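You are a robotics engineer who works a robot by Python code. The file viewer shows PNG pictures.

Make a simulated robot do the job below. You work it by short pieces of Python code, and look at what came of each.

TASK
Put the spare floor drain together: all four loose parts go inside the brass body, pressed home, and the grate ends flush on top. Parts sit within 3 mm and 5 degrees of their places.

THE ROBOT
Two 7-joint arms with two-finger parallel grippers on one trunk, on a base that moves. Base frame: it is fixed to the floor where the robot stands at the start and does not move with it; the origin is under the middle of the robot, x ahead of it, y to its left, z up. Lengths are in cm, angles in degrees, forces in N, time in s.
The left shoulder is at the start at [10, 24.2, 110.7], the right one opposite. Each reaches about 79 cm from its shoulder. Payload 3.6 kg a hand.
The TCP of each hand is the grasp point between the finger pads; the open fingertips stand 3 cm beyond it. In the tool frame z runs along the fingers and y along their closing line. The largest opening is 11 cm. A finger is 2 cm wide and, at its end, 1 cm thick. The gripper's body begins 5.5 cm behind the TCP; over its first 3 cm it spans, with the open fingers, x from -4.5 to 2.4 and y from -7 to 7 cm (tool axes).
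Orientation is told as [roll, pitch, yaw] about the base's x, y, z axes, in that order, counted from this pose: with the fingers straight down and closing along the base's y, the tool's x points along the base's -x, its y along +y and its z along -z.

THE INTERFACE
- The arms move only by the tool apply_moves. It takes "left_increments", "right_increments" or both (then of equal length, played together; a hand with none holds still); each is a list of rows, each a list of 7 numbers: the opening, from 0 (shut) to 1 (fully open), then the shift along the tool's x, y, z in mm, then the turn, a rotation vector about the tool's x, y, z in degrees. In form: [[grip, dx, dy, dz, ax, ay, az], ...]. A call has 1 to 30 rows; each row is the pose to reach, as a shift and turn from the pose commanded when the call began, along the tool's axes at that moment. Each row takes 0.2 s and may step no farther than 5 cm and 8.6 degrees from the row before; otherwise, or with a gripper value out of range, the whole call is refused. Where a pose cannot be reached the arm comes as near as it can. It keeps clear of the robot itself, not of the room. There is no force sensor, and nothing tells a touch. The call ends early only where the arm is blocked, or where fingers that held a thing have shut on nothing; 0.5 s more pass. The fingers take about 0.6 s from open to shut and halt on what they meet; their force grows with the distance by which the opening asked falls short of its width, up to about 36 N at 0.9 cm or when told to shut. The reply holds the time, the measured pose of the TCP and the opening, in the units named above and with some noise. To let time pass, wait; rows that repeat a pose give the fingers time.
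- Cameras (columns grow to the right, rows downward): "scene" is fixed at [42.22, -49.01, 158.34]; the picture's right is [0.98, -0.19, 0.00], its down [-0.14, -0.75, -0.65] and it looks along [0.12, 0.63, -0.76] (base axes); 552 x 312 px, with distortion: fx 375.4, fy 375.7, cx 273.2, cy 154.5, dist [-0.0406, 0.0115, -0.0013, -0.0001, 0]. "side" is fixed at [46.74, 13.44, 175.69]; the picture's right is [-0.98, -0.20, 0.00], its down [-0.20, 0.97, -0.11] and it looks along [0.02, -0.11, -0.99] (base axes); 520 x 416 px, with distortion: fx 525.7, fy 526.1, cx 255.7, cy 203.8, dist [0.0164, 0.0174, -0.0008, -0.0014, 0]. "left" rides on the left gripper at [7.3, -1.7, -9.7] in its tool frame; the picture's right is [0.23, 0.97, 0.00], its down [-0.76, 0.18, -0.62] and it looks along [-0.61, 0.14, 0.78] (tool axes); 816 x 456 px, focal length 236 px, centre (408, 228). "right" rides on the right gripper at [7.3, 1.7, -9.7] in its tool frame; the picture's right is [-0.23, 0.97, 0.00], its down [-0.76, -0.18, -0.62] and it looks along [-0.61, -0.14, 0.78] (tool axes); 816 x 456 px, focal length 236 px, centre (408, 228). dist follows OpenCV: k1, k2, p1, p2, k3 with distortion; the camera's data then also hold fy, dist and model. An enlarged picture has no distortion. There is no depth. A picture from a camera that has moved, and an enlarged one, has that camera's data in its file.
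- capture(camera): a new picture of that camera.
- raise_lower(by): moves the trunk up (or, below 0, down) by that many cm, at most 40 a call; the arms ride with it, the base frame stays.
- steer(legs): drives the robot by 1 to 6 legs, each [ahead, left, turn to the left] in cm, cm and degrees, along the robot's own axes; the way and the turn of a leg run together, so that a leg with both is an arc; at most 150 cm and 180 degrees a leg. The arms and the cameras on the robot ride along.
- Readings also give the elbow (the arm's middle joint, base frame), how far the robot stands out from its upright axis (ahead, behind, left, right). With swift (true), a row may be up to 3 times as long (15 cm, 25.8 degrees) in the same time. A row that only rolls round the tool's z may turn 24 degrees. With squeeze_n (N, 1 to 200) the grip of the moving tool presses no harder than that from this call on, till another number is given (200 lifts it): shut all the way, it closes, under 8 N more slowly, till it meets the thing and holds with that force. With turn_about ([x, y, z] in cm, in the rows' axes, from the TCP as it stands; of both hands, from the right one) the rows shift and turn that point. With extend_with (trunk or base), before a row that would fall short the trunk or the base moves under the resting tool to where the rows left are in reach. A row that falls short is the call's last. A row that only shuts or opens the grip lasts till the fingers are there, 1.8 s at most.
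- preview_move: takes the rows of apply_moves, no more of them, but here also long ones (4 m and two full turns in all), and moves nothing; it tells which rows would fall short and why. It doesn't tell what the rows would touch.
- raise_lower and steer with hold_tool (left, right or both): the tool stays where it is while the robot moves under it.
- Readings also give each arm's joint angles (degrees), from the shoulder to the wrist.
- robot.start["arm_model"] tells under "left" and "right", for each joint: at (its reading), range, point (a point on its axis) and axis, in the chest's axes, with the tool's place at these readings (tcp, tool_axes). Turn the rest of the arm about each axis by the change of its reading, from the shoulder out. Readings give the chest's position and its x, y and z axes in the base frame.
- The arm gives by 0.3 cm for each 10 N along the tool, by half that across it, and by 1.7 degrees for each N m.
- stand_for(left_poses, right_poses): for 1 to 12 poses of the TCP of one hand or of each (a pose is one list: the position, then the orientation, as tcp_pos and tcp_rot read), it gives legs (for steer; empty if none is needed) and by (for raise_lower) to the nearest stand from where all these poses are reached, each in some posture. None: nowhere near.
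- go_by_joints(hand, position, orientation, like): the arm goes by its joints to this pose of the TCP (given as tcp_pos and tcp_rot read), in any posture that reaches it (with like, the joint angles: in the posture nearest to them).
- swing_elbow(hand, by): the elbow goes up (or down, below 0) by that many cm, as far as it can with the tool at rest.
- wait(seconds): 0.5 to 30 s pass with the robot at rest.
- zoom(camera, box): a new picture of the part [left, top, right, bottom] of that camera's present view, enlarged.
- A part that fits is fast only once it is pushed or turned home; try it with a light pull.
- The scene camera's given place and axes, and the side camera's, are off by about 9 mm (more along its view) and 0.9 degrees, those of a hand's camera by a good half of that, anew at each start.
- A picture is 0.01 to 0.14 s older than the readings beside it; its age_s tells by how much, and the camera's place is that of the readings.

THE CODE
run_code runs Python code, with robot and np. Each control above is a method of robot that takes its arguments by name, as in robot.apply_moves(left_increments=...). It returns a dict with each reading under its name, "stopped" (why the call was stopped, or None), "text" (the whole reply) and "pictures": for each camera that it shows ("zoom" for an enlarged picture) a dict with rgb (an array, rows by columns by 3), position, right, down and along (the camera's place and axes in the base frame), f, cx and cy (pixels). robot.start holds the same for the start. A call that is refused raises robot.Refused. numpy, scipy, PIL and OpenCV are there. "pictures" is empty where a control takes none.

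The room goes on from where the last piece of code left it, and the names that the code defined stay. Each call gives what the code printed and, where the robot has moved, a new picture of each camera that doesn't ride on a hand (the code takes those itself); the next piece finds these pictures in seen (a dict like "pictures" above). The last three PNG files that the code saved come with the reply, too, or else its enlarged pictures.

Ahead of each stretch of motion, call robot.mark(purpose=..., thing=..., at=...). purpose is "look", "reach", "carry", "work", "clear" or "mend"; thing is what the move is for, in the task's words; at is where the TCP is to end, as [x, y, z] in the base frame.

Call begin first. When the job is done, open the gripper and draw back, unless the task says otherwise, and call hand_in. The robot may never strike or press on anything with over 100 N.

Request:
begin()

```text
The code runs in /workdir/runs/start0.
clock: 0.0
left_tcp_pos: [39.33, 12.28, 111.58]
left_tcp_rot: [0.1, -0.1, -0.1]
left_grip_width: 10.99
left_joint angles: [141.9, 35.5, -95.5, 114.7, 163.2, -113.5, 115.8]
left_elbow: [31.21, 40.09, 127.57]
right_tcp_pos: [36.04, -19.9, 100.85]
right_tcp_rot: [0.1, 0.0, 0.1]
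right_grip_width: 11.0
right_joint angles: [122.4, 54.8, -90.1, 136.3, 146.6, -113.5, 119.3]
right_elbow: [29.28, -48.01, 117.62]
trunk travel left (down, up): [-22.4, 53.9]
robot x, y, heading: [-0.17, -0.14, 0.1]
stands out: [45.0, 28.3, 46.1, 54.2]
chest position: [8.13, 0.01, 111.1]
chest axes: [[0.9746, 0.0, -0.224], [0.0, 1.0, 0.0], [0.224, 0.0, 0.9746]]
at 0 s; pictures: scene, side
```

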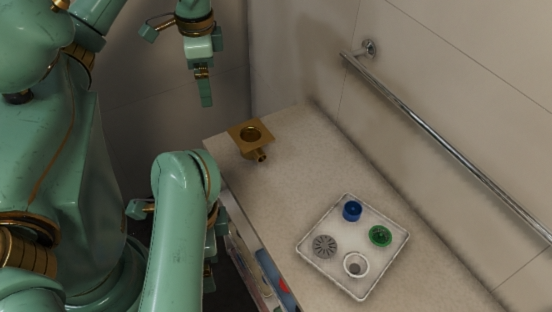

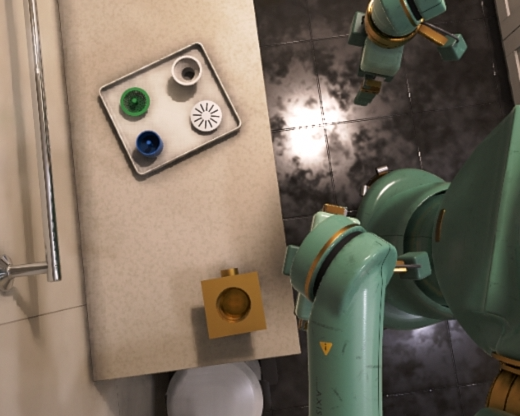

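```python
from PIL import Image
import json
def save(p,name):
    Image.fromarray(np.asarray(p['rgb']).astype(np.uint8)).save(name)
print(robot.start.keys())
print(json.dumps(robot.start['arm_model'],default=str))
Z={}
Z['side_tray']=robot.zoom(camera='side',box=[95,35,250,185])['pictures']['zoom']
Z['scene_tray']=robot.zoom(camera='scene',box=[290,185,415,305])['pictures']['zoom']
Z['side_body']=robot.zoom(camera='side',box=[190,258,280,348])['pictures']['zoom']
for k,v in Z.items():
    print(k,v['rgb'].shape,{a:b for a,b in v.items() if a!='rgb'})
    save(v,k+'.png')
```

```text
dict_keys(['stopped', 'text', 'clock', 'left_tcp_pos', 'left_tcp_rot', 'left_grip_width', 'left_joint angles', 'left_elbow', 'right_tcp_pos', 'right_tcp_rot', 'right_grip_width', 'right_joint angles', 'right_elbow', 'trunk travel left (down, up)', 'robot x, y, heading', 'stands out', 'chest position', 'chest axes', 'pictures', 'arm_model'])
{"left": {"at": [141.89, 35.48, -95.52, 114.67, 163.24, -113.47, 115.83], "range": [[-66.0, 170.0], [-23.0, 147.0], [-147.0, 147.0], [2.0, 144.0], [-164.0, 164.0], [-164.0, 164.0], [-172.0, 172.0]], "point": [[1.93, 17.37, 0.02], [1.93, 24.18, 0.01], [6.63, 29.61, 6.01], [18.86, 39.92, 21.17], [22.41, 31.45, 24.19], [25.99, 12.28, 25.99], [27.22, 12.28, 20.63]], "axis": [[0.0, -1.0, 0.0], [-0.7872, 0.0, 0.6167], [-0.5022, -0.5804, -0.641], [0.7491, 0.0783, -0.6578], [-0.183, 0.9788, -0.0918], [-0.8716, 0.3774, 0.3129], [-0.224, 0.0, 0.9746]], "slides": [false, false, false, false, false, false, false], "tcp": [30.24, 12.28, 7.47], "tool_axes": [[-0.9746, 0.0001, -0.224], [0.0001, 1.0, 0.0], [0.224, 0.0, -0.9746]]}, "right": {"at": [122.37, 54.75, -90.06, 136.26, 146.56, -113.5, 119.3], "range": [[-66.0, 170.0], [-23.0, 147.0], [-147.0, 147.0], [2.0, 144.0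], [-164.0, 164.0], [-164.0, 164.0], [-172.0, 172.0]], "point": [[1.93, -17.36, 0.02], [1.93, -24.17, 0.02], [6.49, -31.81, 2.91], [19.15, -47.96, 10.94], [22.74, -39.28, 13.21], [25.19, -19.91, 14.74], [26.42, -19.91, 9.38]], "axis": [[0.0, -1.0, 0.0], [0.5358, 0.0, -0.8443], [0.4873, -0.8167, 0.3093], [-0.5351, 0.0007, 0.8448], [0.1251, 0.989, 0.0784], [0.8479, 0.4238, -0.3187], [0.2238, -0.0004, -0.9746]], "slides": [false, false, false, false, false, false, false], "tcp": [29.44, -19.92, -3.78], "tool_axes": [[-0.9746, -0.0003, -0.2238], [-0.0002, 1.0, -0.0005], [0.2238, -0.0004, -0.9746]]}}
side_tray (417, 520, 3) {'position': array([ 46.74,  13.44, 175.69]), 'right': array([-0.9793, -0.2022,  0.    ]), 'down': array([-0.2009,  0.9731, -0.113 ]), 'along': array([ 0.0228, -0.1106, -0.9936]), 'f': 1467.0, 'cx': 491.2, 'cy': 469.3, 'age_s': 0.08}
scene_tray (315, 552, 3) {'position': array([ 42.22, -49.01, 158.34]), 'right': array([ 0.9826, -0.1859,  0.    ]), 'down': array([-0.142 , -0.7506, -0.6453]), 'along': array([ 0.1199,  0.6341, -0.7639]), 'f': 968.3, 'cx': 68.9, 'cy': -78.8, 'age_s': 0.082}
side_body (417, 520, 3) {'position': array([ 46.74,  13.44, 175.69]), 'right': array([-0.9793, -0.2022,  0.    ]), 'down': array([-0.2009,  0.9731, -0.113 ]), 'along': array([ 0.0228, -0.1106, -0.9936]), 'f': 2441.4, 'cx': 355.9, 'cy': -251.4, 'age_s': 0.08}
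at 0 s; pictures: side_tray.png, scene_tray.png, side_body.png
```

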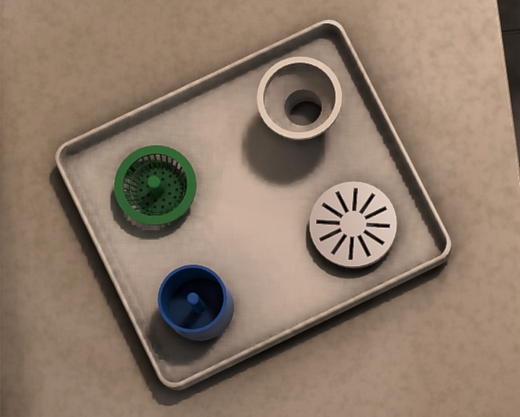

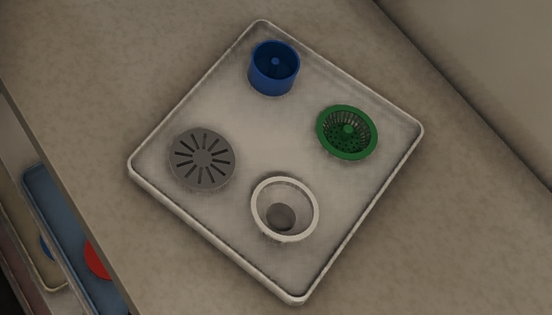

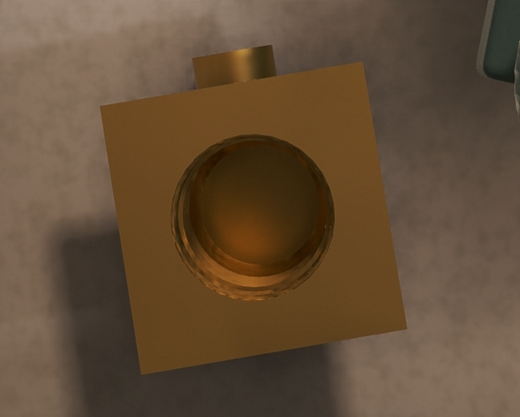

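```python
def zm(cam,cx,cy,w,h=None):
    if h is None:
        h=w*{'side':416/520,'scene':312/552,'left':456/816,'right':456/816}[cam]
    return robot.zoom(camera=cam,box=[cx-w/2,cy-h/2,cx+w/2,cy+h/2])['pictures']['zoom']
sc={'blue':(352,210),'green':(380,236),'white':(356,264),'grate':(324,246),'body':(251,140)}
sd={'blue':(149,144),'green':(135,102),'white':(186,72),'grate':(206,116),'body':(233,303)}
for k in sc:
    Z['scene_'+k]=zm('scene',*sc[k],92)
    Z['side_'+k]=zm('side',*sd[k],86)
def crop(p,w,h,s=2):
    H,W=p['rgb'].shape[:2]
    im=Image.fromarray(p['rgb'].astype(np.uint8)).crop((W//2-w//2,H//2-h//2,W//2+w//2,H//2+h//2))
    return im.resize((w*s,h*s),Image.LANCZOS)
for cam in ['scene','side']:
    out=Image.new('RGB',(1200,1200))
    for i,k in enumerate(['blue','green','white','grate']):
        out.paste(crop(Z[cam+'_'+k],240 if cam=='side' else 200,240 if cam=='side' else 200,3).resize((600,600)),((i%2)*600,(i//2)*600))
    out.save(cam+'_parts.png')
Image.fromarray(Z['scene_body']['rgb'].astype(np.uint8)).resize((1104*3//2,630*3//2),Image.LANCZOS).save('scene_body.png')
for k,v in Z.items():
    print(k,v['rgb'].shape,v['f'],v['cx'],v['cy'])
```

```text
side_tray (417, 520, 3) 1467.0 491.2 469.3
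scene_tray (315, 552, 3) 968.3 68.9 -78.8
side_body (417, 520, 3) 3178.7 397.0 -390.5
scene_blue (315, 552, 3) 2232.4 -195.5 -174.5
side_blue (417, 520, 3) 3187.8 905.2 570.0
scene_green (315, 552, 3) 2218.4 -360.3 -328.1
side_green (417, 520, 3) 3193.0 990.4 824.5
scene_white (315, 552, 3) 2216.4 -217.4 -494.3
side_white (417, 520, 3) 3184.8 680.8 1004.2
scene_grate (315, 552, 3) 2236.4 -29.0 -390.6
side_grate (417, 520, 3) 3181.7 560.1 738.7
scene_body (315, 552, 3) 2248.6 409.2 243.8
at 0 s; pictures: scene_parts.png, side_parts.png, scene_body.png
```

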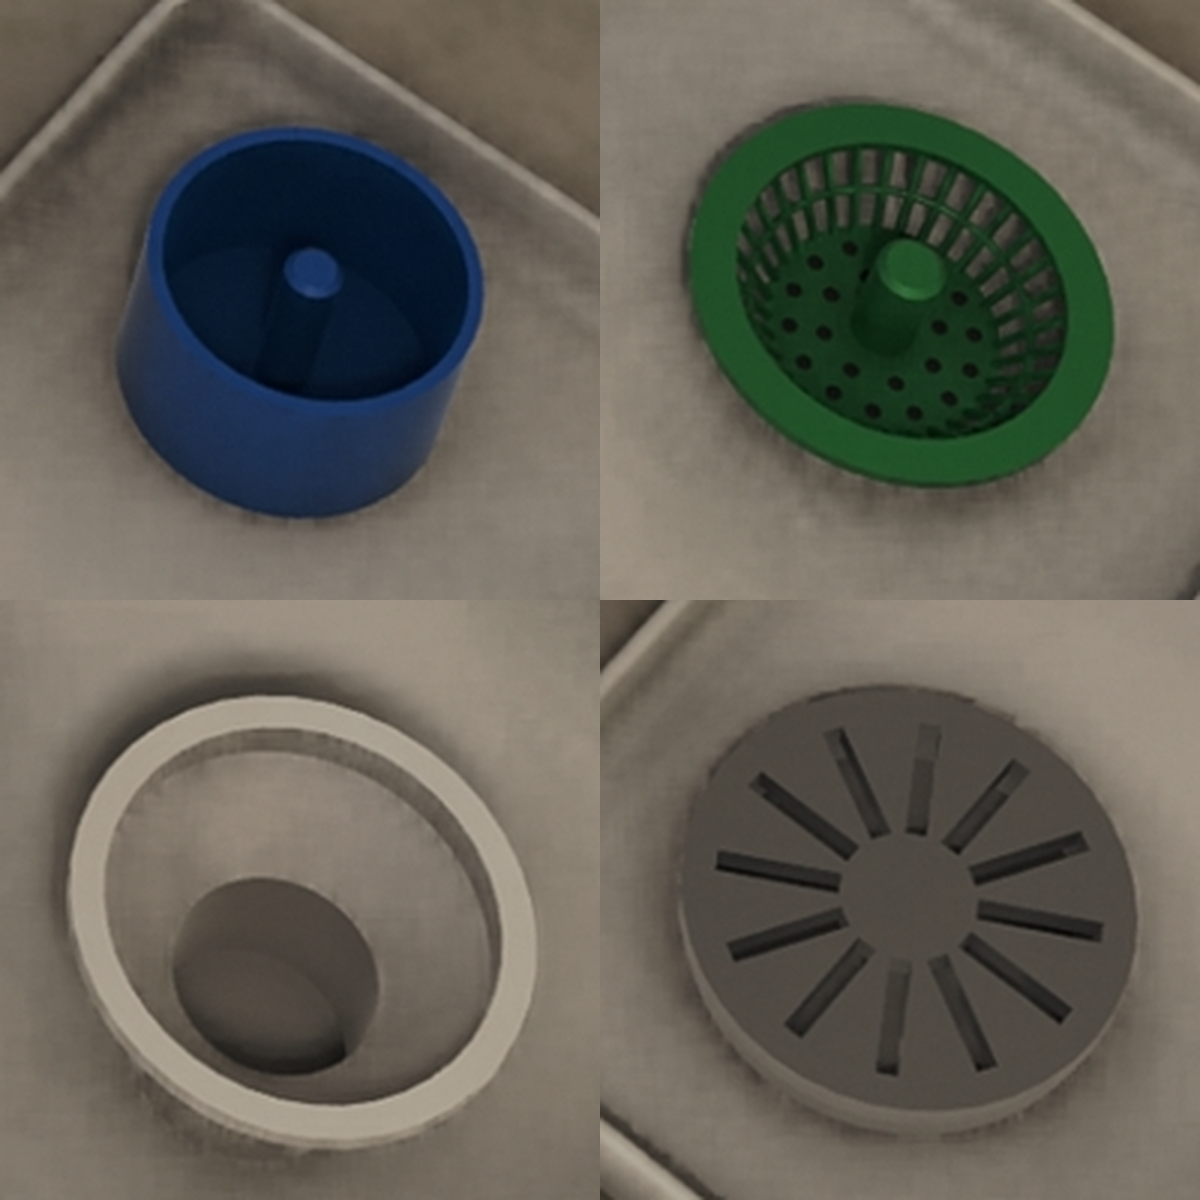

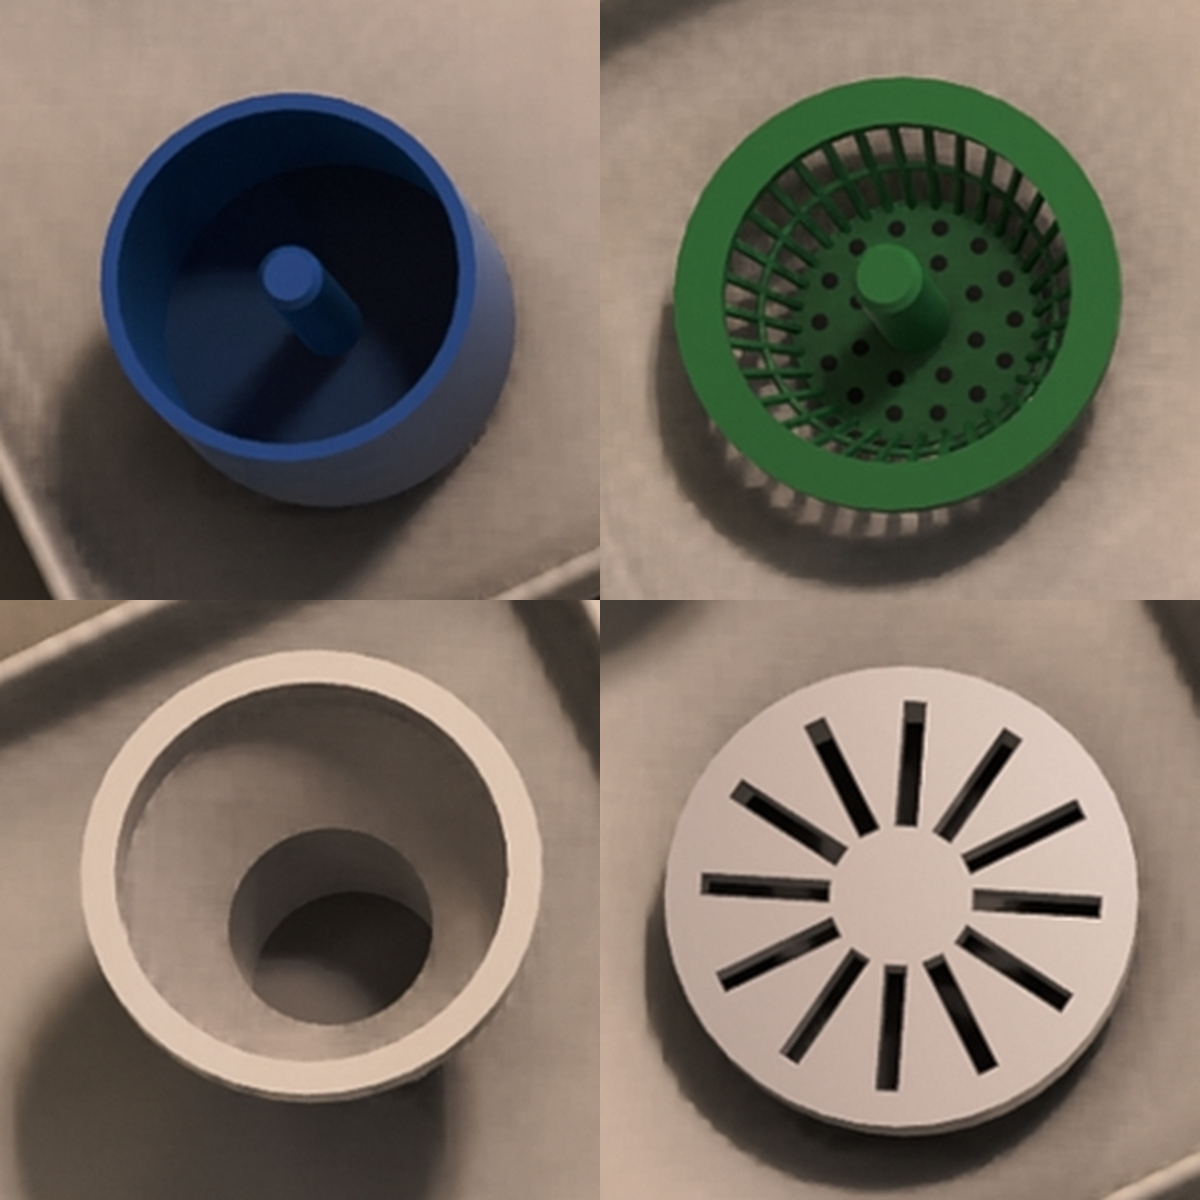

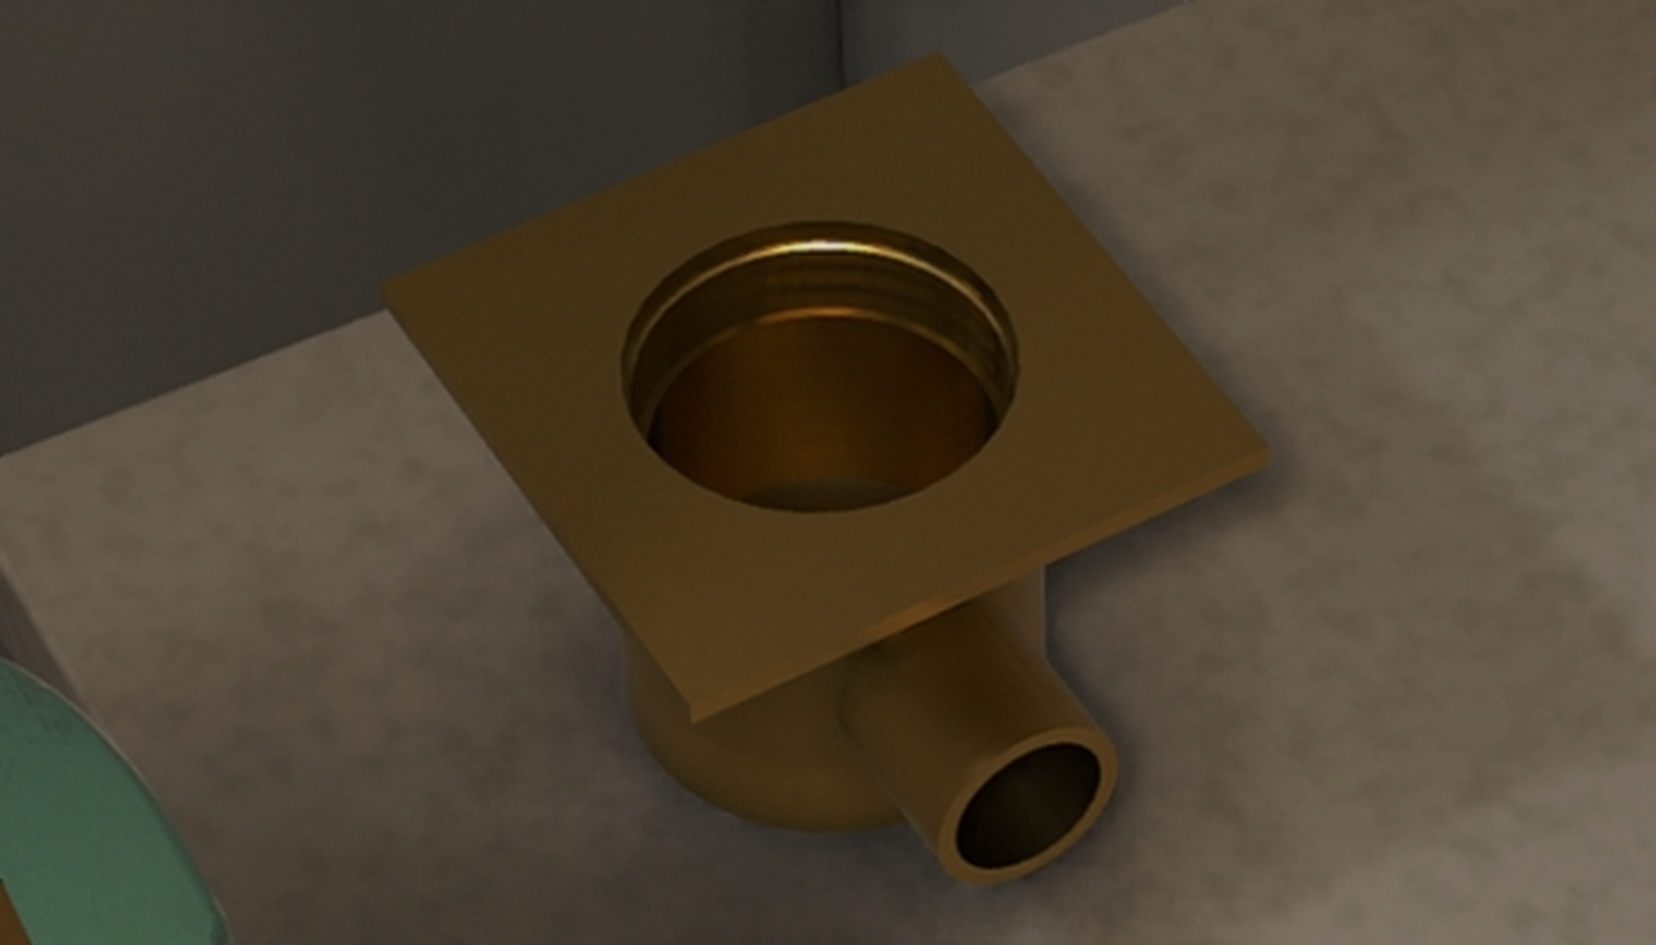

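```python
H0={}
for c in ['left','right']:
    H0[c]=robot.capture(camera=c)['pictures'][c]
    save(H0[c],c+'0.png')
    print({a:b for a,b in H0[c].items() if a!='rgb'})
Image.fromarray(Z['side_body']['rgb'].astype(np.uint8)).resize((520*3,417*3),Image.LANCZOS).save('side_body.png')
```

```text
{'position': array([ 31.96,  10.65, 121.22]), 'right': array([-2.285e-01,  9.736e-01, -7.000e-04]), 'down': array([0.7613, 0.1791, 0.6232]), 'along': array([ 0.6069,  0.1418, -0.7821]), 'f': 235.6, 'cx': 408.0, 'cy': 228.0, 'age_s': 0.039}
{'position': array([ 28.66, -18.22, 110.62]), 'right': array([ 2.267e-01,  9.740e-01, -3.000e-04]), 'down': array([ 0.7621, -0.1771,  0.6227]), 'along': array([ 0.6065, -0.1414, -0.7825]), 'f': 235.6, 'cx': 408.0, 'cy': 228.0, 'age_s': 0.027}
at 0 s; pictures: left0.png, right0.png, side_body.png
```

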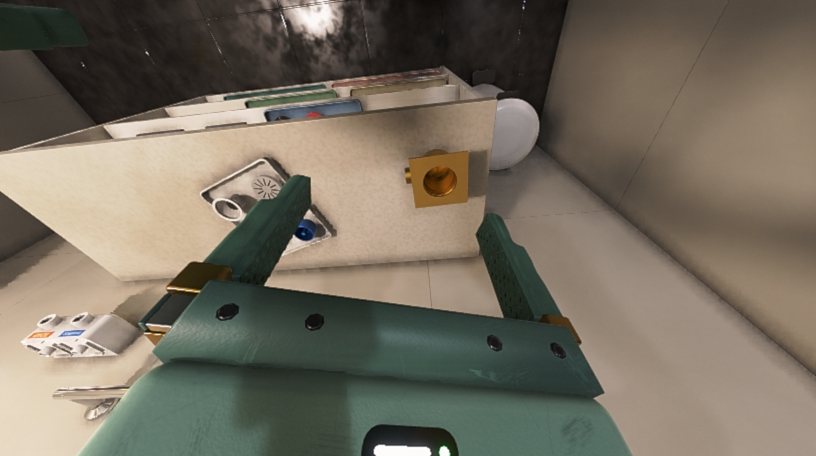

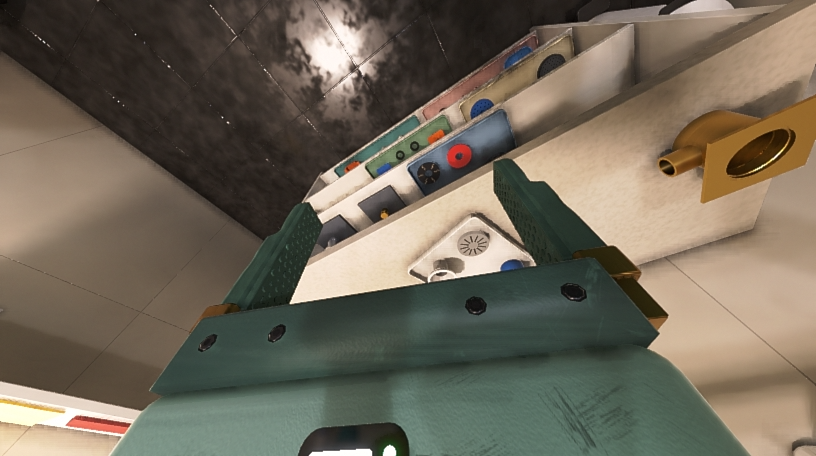

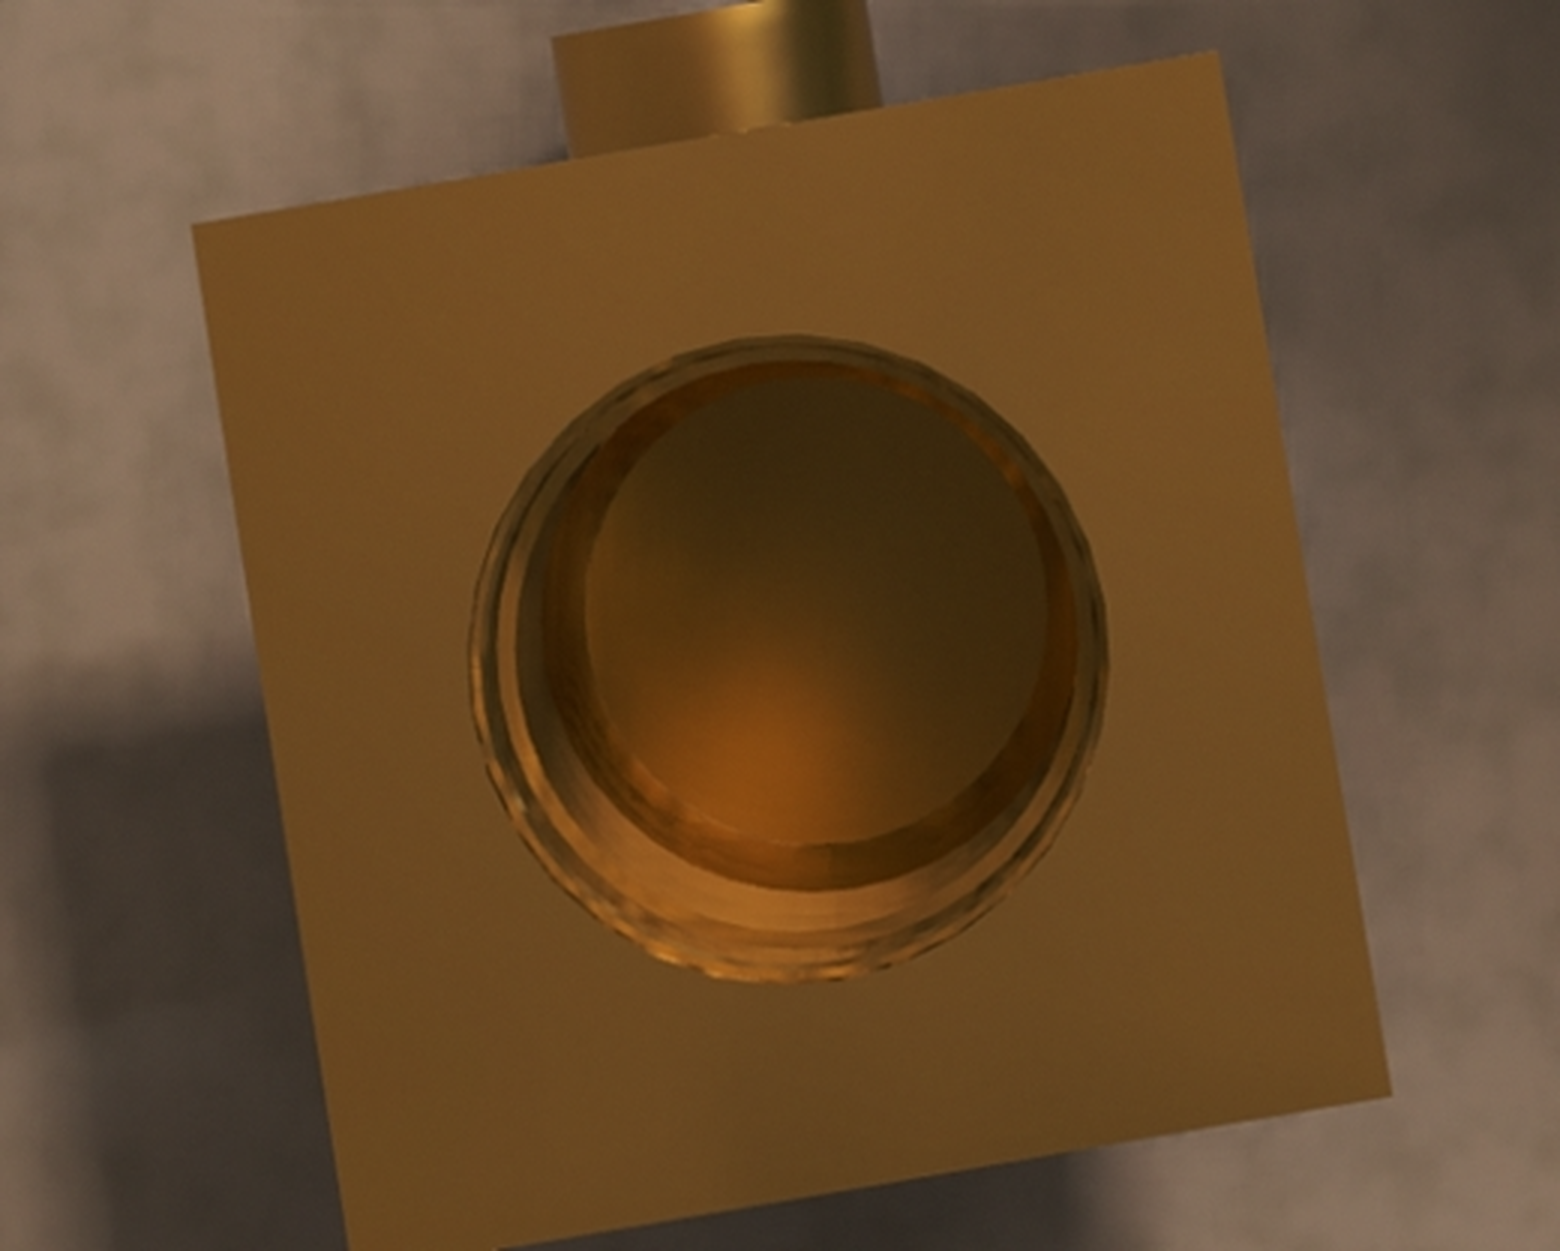

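```python
Z['left_body']=zm('left',440,178,136)
Z['right_body']=zm('right',735,150,160,110)
Z['left_tray']=zm('left',268,200,160)
Z['right_tray']=zm('right',470,245,136)
for k in ['left_body','right_body','left_tray','right_tray']:
    v=Z[k];print(k,v['rgb'].shape,v['f'],v['cx'],v['cy'])
def big(p,s=2): 
    im=Image.fromarray(p['rgb'].astype(np.uint8)); return im.resize((im.width*s,im.height*s),Image.LANCZOS)
def stack(ims,name):
    W=max(i.width for i in ims);H=sum(i.height for i in ims)
    o=Image.new('RGB',(W,H));y=0
    for i in ims: o.paste(i,(0,y));y+=i.height
    o.save(name)
big(Z['left_body']).save('a.png');big(Z['right_body']).save('b.png');stack([big(Z['left_tray']),big(Z['right_tray'])],'c.png')
```

```text
left_body (456, 816, 3) 1413.9 216.0 528.0
right_body (456, 816, 3) 976.9 -875.3 551.3
left_tray (456, 816, 3) 1201.8 1122.0 370.8
right_tray (456, 816, 3) 1413.9 36.0 126.0
at 0 s; pictures: a.png, b.png, c.png
```

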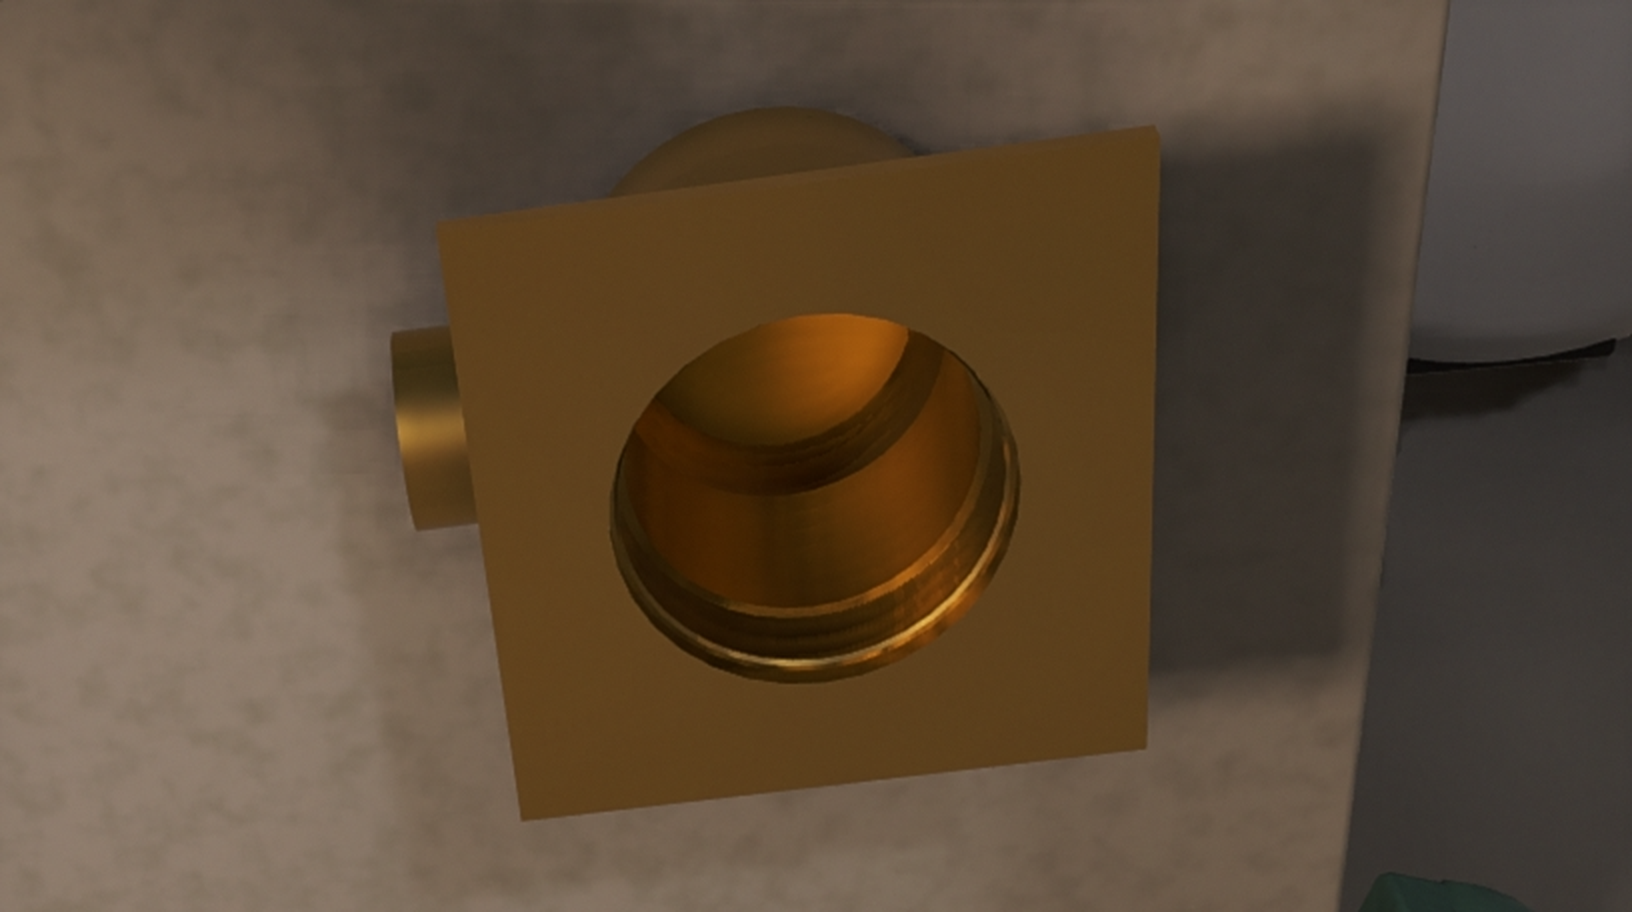

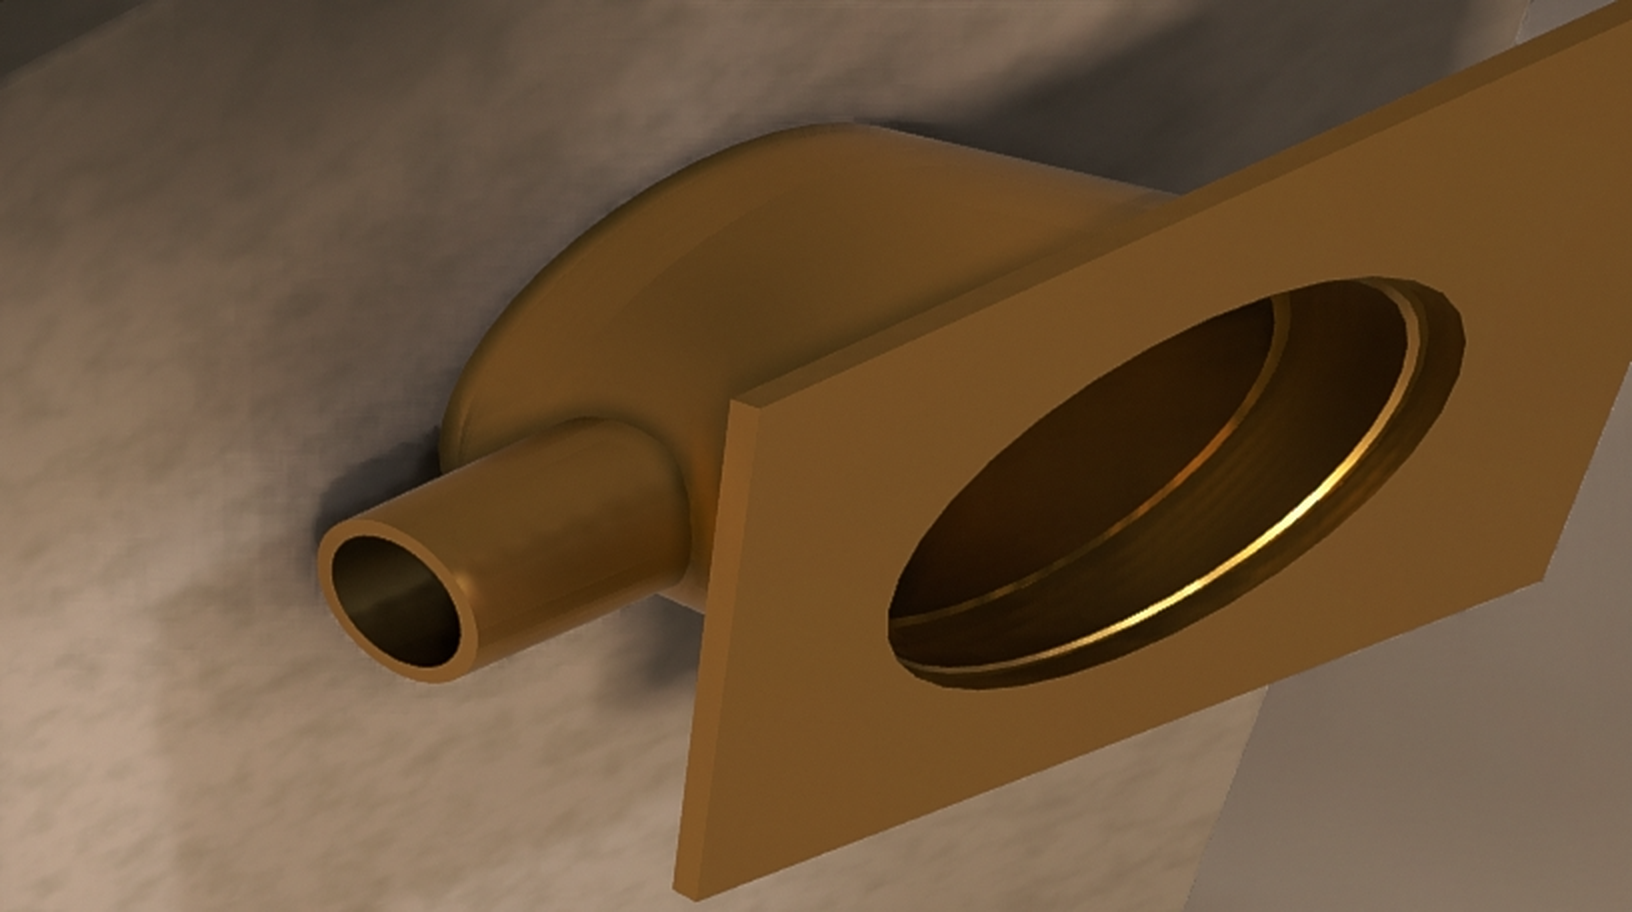

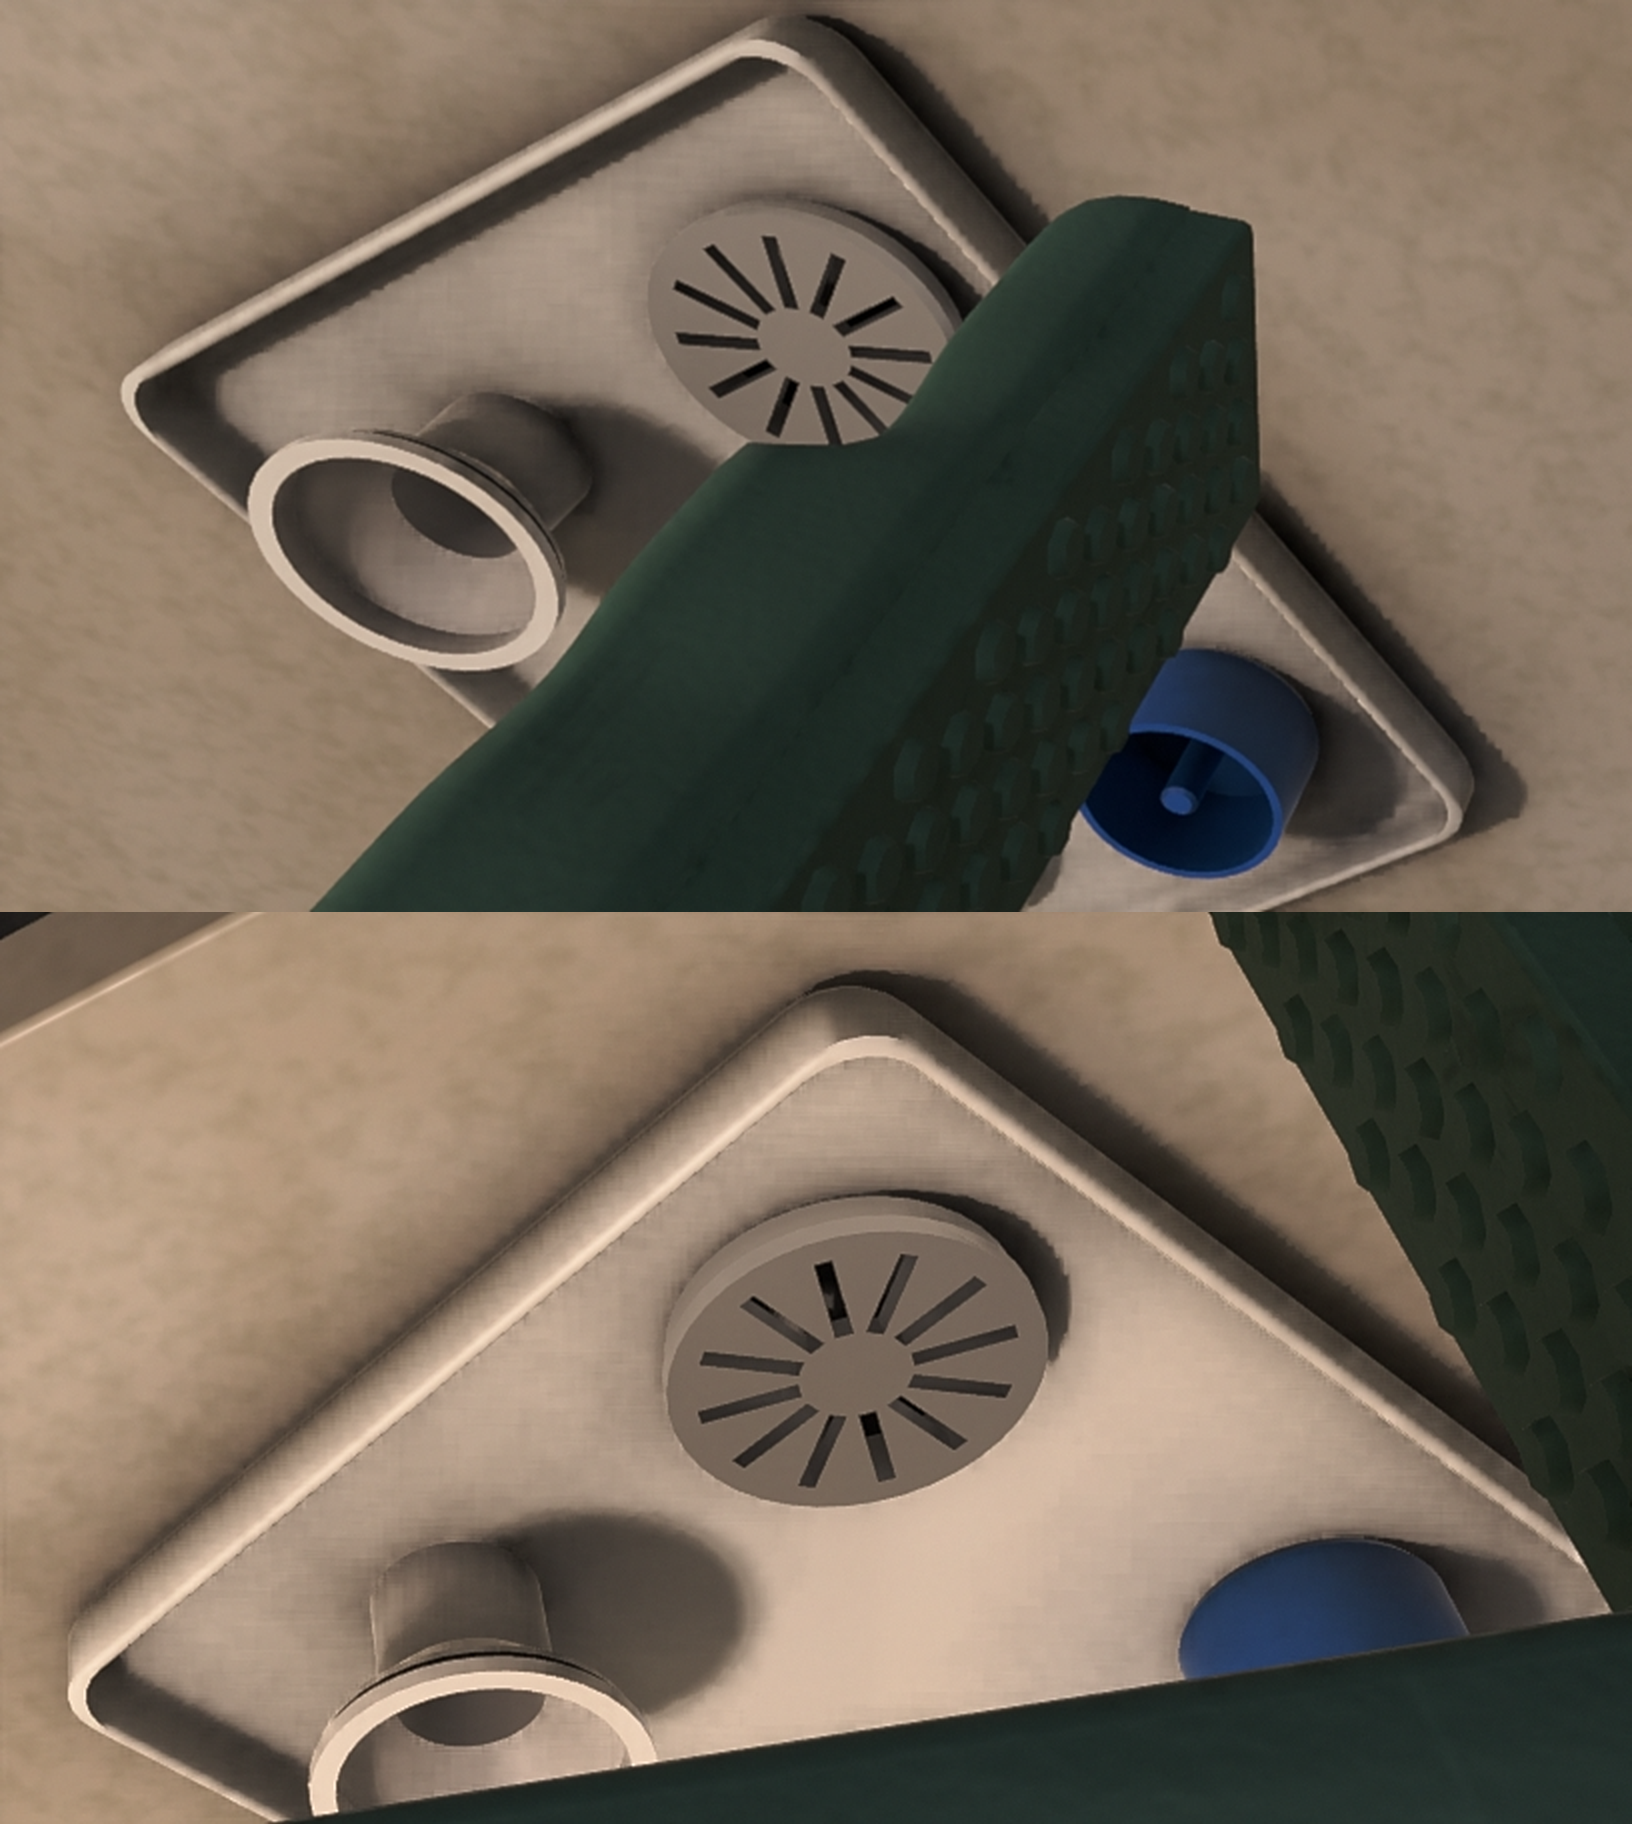

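```python
from scipy.spatial.transform import Rotation as Rot
from scipy.optimize import least_squares
import cv2
def camR(p):
    M=np.array([p['right'],p['down'],p['along']],float).T
    U,_,Vt=np.linalg.svd(M);return U@Vt
CORR={c:np.zeros(6) for c in ['scene','side','left','right']}
def pose(p,cam,corr=None):
    c=(corr or CORR)[cam];R=camR(p)
    return np.array(p['position'],float)+R@c[:3], R@Rot.from_rotvec(np.radians(c[3:])).as_matrix()
def proj(p,cam,X,corr=None):
    o,R=pose(p,cam,corr);q=(np.atleast_2d(X)-o)@R
    return np.c_[p['cx']+p['f']*q[:,0]/q[:,2],p['cy']+p['f']*q[:,1]/q[:,2]]
def ray(p,cam,uv,corr=None):
    o,R=pose(p,cam,corr);uv=np.atleast_2d(uv)
    d=np.c_[(uv[:,0]-p['cx'])/p['f'],(uv[:,1]-p['cy'])/p['f'],np.ones(len(uv))]@R.T
    return o,d/np.linalg.norm(d,axis=1)[:,None]
def onz(p,cam,uv,z,corr=None):
    o,d=ray(p,cam,uv,corr);return o+d*((z-o[2])/d[:,2])[:,None]
Z['side_body0']=dict(Z['side_body'],f=2441.4,cx=355.9,cy=-251.4)
sdm=lambda x,y:((x%600)*.4+140,(y%600)*.4+88)
scm=lambda x,y:((x%600)/3+176,(y%600)/3+57)
d=lambda s,x,y:(x/s,y/s)
OBS=[('PM','side_body',d(3,192,225)),('MM','side_body',d(3,1218,50)),('MP','side_body',d(3,1392,1096)),('PP','side_body0',(141.3,374.5)),
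('MP','scene_body',d(3,383,288)),('PP','scene_body',d(3,940,51)),('PM','scene_body',d(3,1269,446)),('MM','scene_body',d(3,692,706)),
('MM','left_body',d(2,439,232)),('MP','left_body',d(2,1161,137)),('PP','left_body',d(2,1146,748)),('PM','left_body',d(2,522,821)),
('MM','right_body',d(2,762,406)),('PM','right_body',d(2,696,902)),('PP','right_body',d(2,1543,581)),
('grate','side_grate',sdm(901,895)),('grate','scene_grate',scm(908,896)),('grate','left_tray',d(2,804,347)),('grate','right_tray',d(2,856,1374-912)),
('bpin','side_blue',sdm(290,273)),('bpin','scene_blue',scm(312,270)),('bpin','left_tray',d(2,1179,801)),
('gpin','side_green',sdm(888,274)),('gpin','scene_green',scm(912,265)),
('white','side_white',sdm(311,872)),('white','scene_white',scm(303,916)),('white','left_tray',d(2,404,554)),
]
names=sorted({o[0] for o in OBS});cams=list(CORR)
def tri(obs):
    A=np.zeros((3,3));b=np.zeros(3)
    for p,cam,uv in obs:
        o,dd=ray(p,cam,uv);dd=dd[0];M=np.eye(3)-np.outer(dd,dd);A+=M;b+=M@o
    return np.linalg.solve(A,b)
X0={n:tri([(Z[k],k.split('_')[0],uv) for m,k,uv in OBS if m==n]) for n in names}
print({n:X0[n].round(2) for n in names})
SIG={'scene':[.5,.5,.8,.55,.55,.55],'side':[.5,.5,.8,.55,.55,.55],'left':[.3,.3,.4,.3,.3,.3],'right':[.3,.3,.4,.3,.3,.3]}
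def res(x):
    corr={c:x[6*i:6*i+6] for i,c in enumerate(cams)};X={n:x[24+3*i:27+3*i] for i,n in enumerate(names)}
    r=[(proj(Z[k],k.split('_')[0],X[n],corr)[0]-uv)/(2 if n=='white' else .7) for n,k,uv in OBS]
    r+=[corr[c]/SIG[c] for c in cams]
    zs=np.array([X[n][2] for n in ['MM','MP','PP','PM']]);r.append((zs-zs.mean())/.01)
    return np.concatenate(r)
s=least_squares(res,np.r_[np.zeros(24),np.concatenate([X0[n] for n in names])])
print(s.cost);cov=np.linalg.inv(s.jac.T@s.jac);sd_=np.sqrt(np.diag(cov))
for i,c in enumerate(cams):CORR[c]=s.x[6*i:6*i+6];print(c,CORR[c].round(2))
X={n:s.x[24+3*i:27+3*i] for i,n in enumerate(names)}
for i,n in enumerate(names):print(n,X[n].round(2),sd_[24+3*i:27+3*i].round(2))
print([np.linalg.norm(X[a]-X[b]).round(2) for a,b in [('MM','MP'),('MP','PP'),('PP','PM'),('PM','MM')]])
print(s.fun[:56].round(1))
```

```text
{'MM': array([46.4 , 14.53, 83.34]), 'MP': array([42.91, 23.5 , 84.38]), 'PM': array([55.68, 18.1 , 83.3 ]), 'PP': array([52.12, 27.42, 83.23]), 'bpin': array([70.6 , -4.52, 80.24]), 'gpin': array([ 75.28, -11.96,  78.85]), 'grate': array([ 61.65, -12.34,  77.84]), 'white': array([ 66.43, -19.  ,  81.29])}
11.218561075542745
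scene [ 0.14  0.07 -0.77 -0.37  0.05 -0.35]
side [-0.3   0.07  0.42  0.41  0.18  0.17]
left [-0.03 -0.44 -0.56  0.04 -0.05  0.05]
right [ 0.29  0.27  0.33 -0.19  0.22  0.37]
MM [46.4  14.06 83.45] [0.27 0.28 0.4 ]
MP [42.85 23.32 83.44] [0.27 0.33 0.4 ]
PM [55.66 17.61 83.44] [0.32 0.3  0.4 ]
PP [52.09 26.86 83.45] [0.31 0.36 0.4 ]
bpin [70.84 -5.16 79.62] [0.41 0.25 0.44]
gpin [ 75.48 -12.71  78.69] [0.44 0.27 0.45]
grate [ 61.71 -12.76  77.84] [0.36 0.25 0.45]
white [ 66.62 -19.79  80.72] [0.39 0.27 0.44]
[np.float64(9.91), np.float64(9.9), np.float64(9.92), np.float64(9.92)]
[-0.4 -0.8 -0.1  0.4 -0.2 -0.   0.5  0.2 -0.1 -0.9  0.1  0.3  0.1  0.4
 -0.6  0.6  0.3 -0.  -0.4 -0.4  0.3  0.4  0.  -0.1 -0.3  0.3  0.9 -0.1
 -0.2 -0.   0.2 -0.5  0.1 -0.4  0.4  0.2 -0.1 -0.3  0.3  1.   0.9 -0.1
 -1.  -0.2 -0.3 -0.1 -0.4  0.1  0.1 -0.5 -0.4  0.1  0.5  0.3  0.3  0.1]
at 0 s; pictures: none, as the robot has not moved
```

```python
BC=np.mean([X[n] for n in ['MM','MP','PP','PM']],0);print(BC)
def circ(c,r,z,n=720):
    t=np.linspace(0,2*np.pi,n,endpoint=False);return np.c_[c[0]+r*np.cos(t),c[1]+r*np.sin(t),np.full(n,z)]
def rz(c,pts,z0,name=''):
    def f(x):
        return np.concatenate([np.linalg.norm(onz(Z[k],k.split('_')[0],np.array(uv,float),x[1])[:,:2]-c[:2],axis=1)-x[0] for k,uv in pts])
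    s=least_squares(f,[2,z0]);print(name,'r %.2f z %.2f rms %.3f'%(*s.x,np.sqrt(np.mean(s.fun**2))));return s.x
S=lambda k,*p:('side_'+k,[sdm(*q) for q in p]);C=lambda k,*p:('scene_'+k,[scm(*q) for q in p]);D=lambda k,s,*p:(k,[(q[0]/s,q[1]/s) for q in p])
b=X['bpin']
rz(b,[S('blue',(101,278),(476,275),(288,93),(290,461)),C('blue',(147,250),(484,292),(295,127),(340,416))],79,'blue rim')
rz(b,[S('blue',(118,277),(459,275),(288,110),(290,443)),C('blue',(163,250),(469,292),(297,140),(338,402))],79,'blue rim in')
rz(b,[S('blue',(516,320),(335,506),(465,450)),C('blue',(300,518),(170,462),(400,487))],77,'blue base')
rz(b,[S('blue',(165,330),(335,165),(420,190)),C('blue',(260,243),(400,325))],77,'blue floor')
rz(b,[S('blue',(258,275),(323,275),(290,244),(292,308))],79,'blue pin')
g=X['gpin']
rz(g,[S('green',(674,294),(1121,294),(898,77),(897,511)),C('green',(690,260),(1114,325),(860,103),(940,483))],78,'green rim')
rz(g,[S('green',(723,294),(1071,294),(898,124),(897,462)),C('green',(737,265),(1068,320),(870,143),(930,439))],78,'green rim in')
rz(g,[S('green',(819,321),(1014,319),(940,228),(894,413),(896,229),(937,412)),C('green',(793,289),(970,370),(850,247),(914,413),(833,393),(959,298))],77,'green floor holes')
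rz(g,[S('green',(857,276),(922,276),(889,243),(890,309))],78,'green pin')
w=X['white']
rz(w,[S('white',(81,872),(542,872),(311,650),(311,1094)),C('white',(69,885),(537,950),(275,695),(335,1140))],80,'white rim')
rz(w,[S('white',(115,872),(508,872),(311,683),(311,1061)),C('white',(104,885),(502,950),(278,728),(330,1106))],80,'white rim in')
rz(w,[S('white',(229,926),(433,926),(331,828),(331,1025)),C('white',(173,965),(379,985),(262,877),(290,1076))],79,'white throat')
rz(w,[S('white',(350,891),(256,958),(428,925)),C('white',(215,948),(330,1015),(345,1050))],77,'white bottom in')
rz(w,[D('right_tray',2,(456,1541-912),(385,1570-912),(520,1560-912)),D('left_tray',2,(490,393),(560,420),(592,480))],77,'white bottom out')
rz(w,[D('right_tray',2,(480,1654-912),(380,1678-912),(580,1672-912)),D('left_tray',2,(450,454),(520,502),(385,433))],80,'o ring')
q=X['grate']
rz(q,[S('grate',(665,896),(1138,896),(901,666),(901,1127)),C('grate',(682,875),(1137,915),(890,685),(930,1110)),D('right_tray',2,(870,1232-912),(830,1507-912),(1048,1350-912),(667,1390-912))],78,'grate top')
rz(q,[C('grate',(925,1135),(760,1072)),D('right_tray',2,(870,1196-912),(750,1226-912),(960,1211-912))],77,'grate bottom')
rz(BC,[D('side_body',3,(468,665),(1110,655),(790,334),(790,984)),D('left_body',2,(610,520),(1020,475),(835,313),(800,684)),D('right_body',2,(888,625),(1465,340),(985,689),(1370,277))],83,'bore top')
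rz(BC,[D('left_body',2,(800,669),(950,612),(660,603)),D('right_body',2,(1421,335),(1250,556),(980,675)),D('scene_body',3,(822,240))],83,'step1 top')
rz(BC,[D('left_body',2,(800,659),(944,604),(668,598)),D('right_body',2,(1406,335),(1246,547),(980,667)),D('scene_body',3,(822,251))],83,'step1 bot')
rz(BC,[D('left_body',2,(795,617),(930,570),(990,450)),D('right_body',2,(1288,320),(1140,516),(930,622)),D('scene_body',3,(822,307))],82,'step2 top')
rz(BC,[D('left_body',2,(795,607),(925,560),(978,450)),D('right_body',2,(1273,320),(1136,508),(930,615)),D('scene_body',3,(822,318))],82,'step2 bot')
rz(BC,[D('left_body',2,(770,495),(943,360),(640,437)),D('side_body',3,(543,620),(1077,620),(810,891),(810,361)),D('scene_body',3,(822,478))],78,'step3')
rz(BC,[D('left_body',2,(765,446),(908,335),(660,405)),D('side_body',3,(586,610),(1046,610),(815,845),(815,379))],77,'floor')
```

```text
[49.25291848 20.46162766 83.44436241]
blue rim r 2.30 z 79.63 rms 0.019
blue rim in r 2.09 z 79.64 rms 0.019
blue base r 2.31 z 76.92 rms 0.019
blue floor r 2.07 z 76.87 rms 0.066
blue pin r 0.40 z 79.58 rms 0.008
green rim r 2.81 z 78.02 rms 0.023
green rim in r 2.19 z 78.04 rms 0.024
green floor holes r 1.24 z 76.87 rms 0.022
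green pin r 0.42 z 78.60 rms 0.010
white rim r 2.85 z 80.76 rms 0.028
white rim in r 2.42 z 80.75 rms 0.025
white throat r 1.28 z 78.88 rms 0.023
white bottom in r 1.27 z 76.71 rms 0.032
white bottom out r 1.48 z 76.71 rms 0.024
o ring r 2.66 z 80.27 rms 0.037
grate top r 2.98 z 77.86 rms 0.021
grate bottom r 2.86 z 76.87 rms 0.023
bore top r 3.04 z 83.44 rms 0.007
step1 top r 2.96 z 83.08 rms 0.058
step1 bot r 2.84 z 83.01 rms 0.055
step2 top r 2.91 z 81.64 rms 0.038
step2 bot r 2.74 z 81.63 rms 0.040
step3 r 2.66 z 77.96 rms 0.045
floor r 2.34 z 76.75 rms 0.025
at 0 s; pictures: none, as the robot has not moved
```

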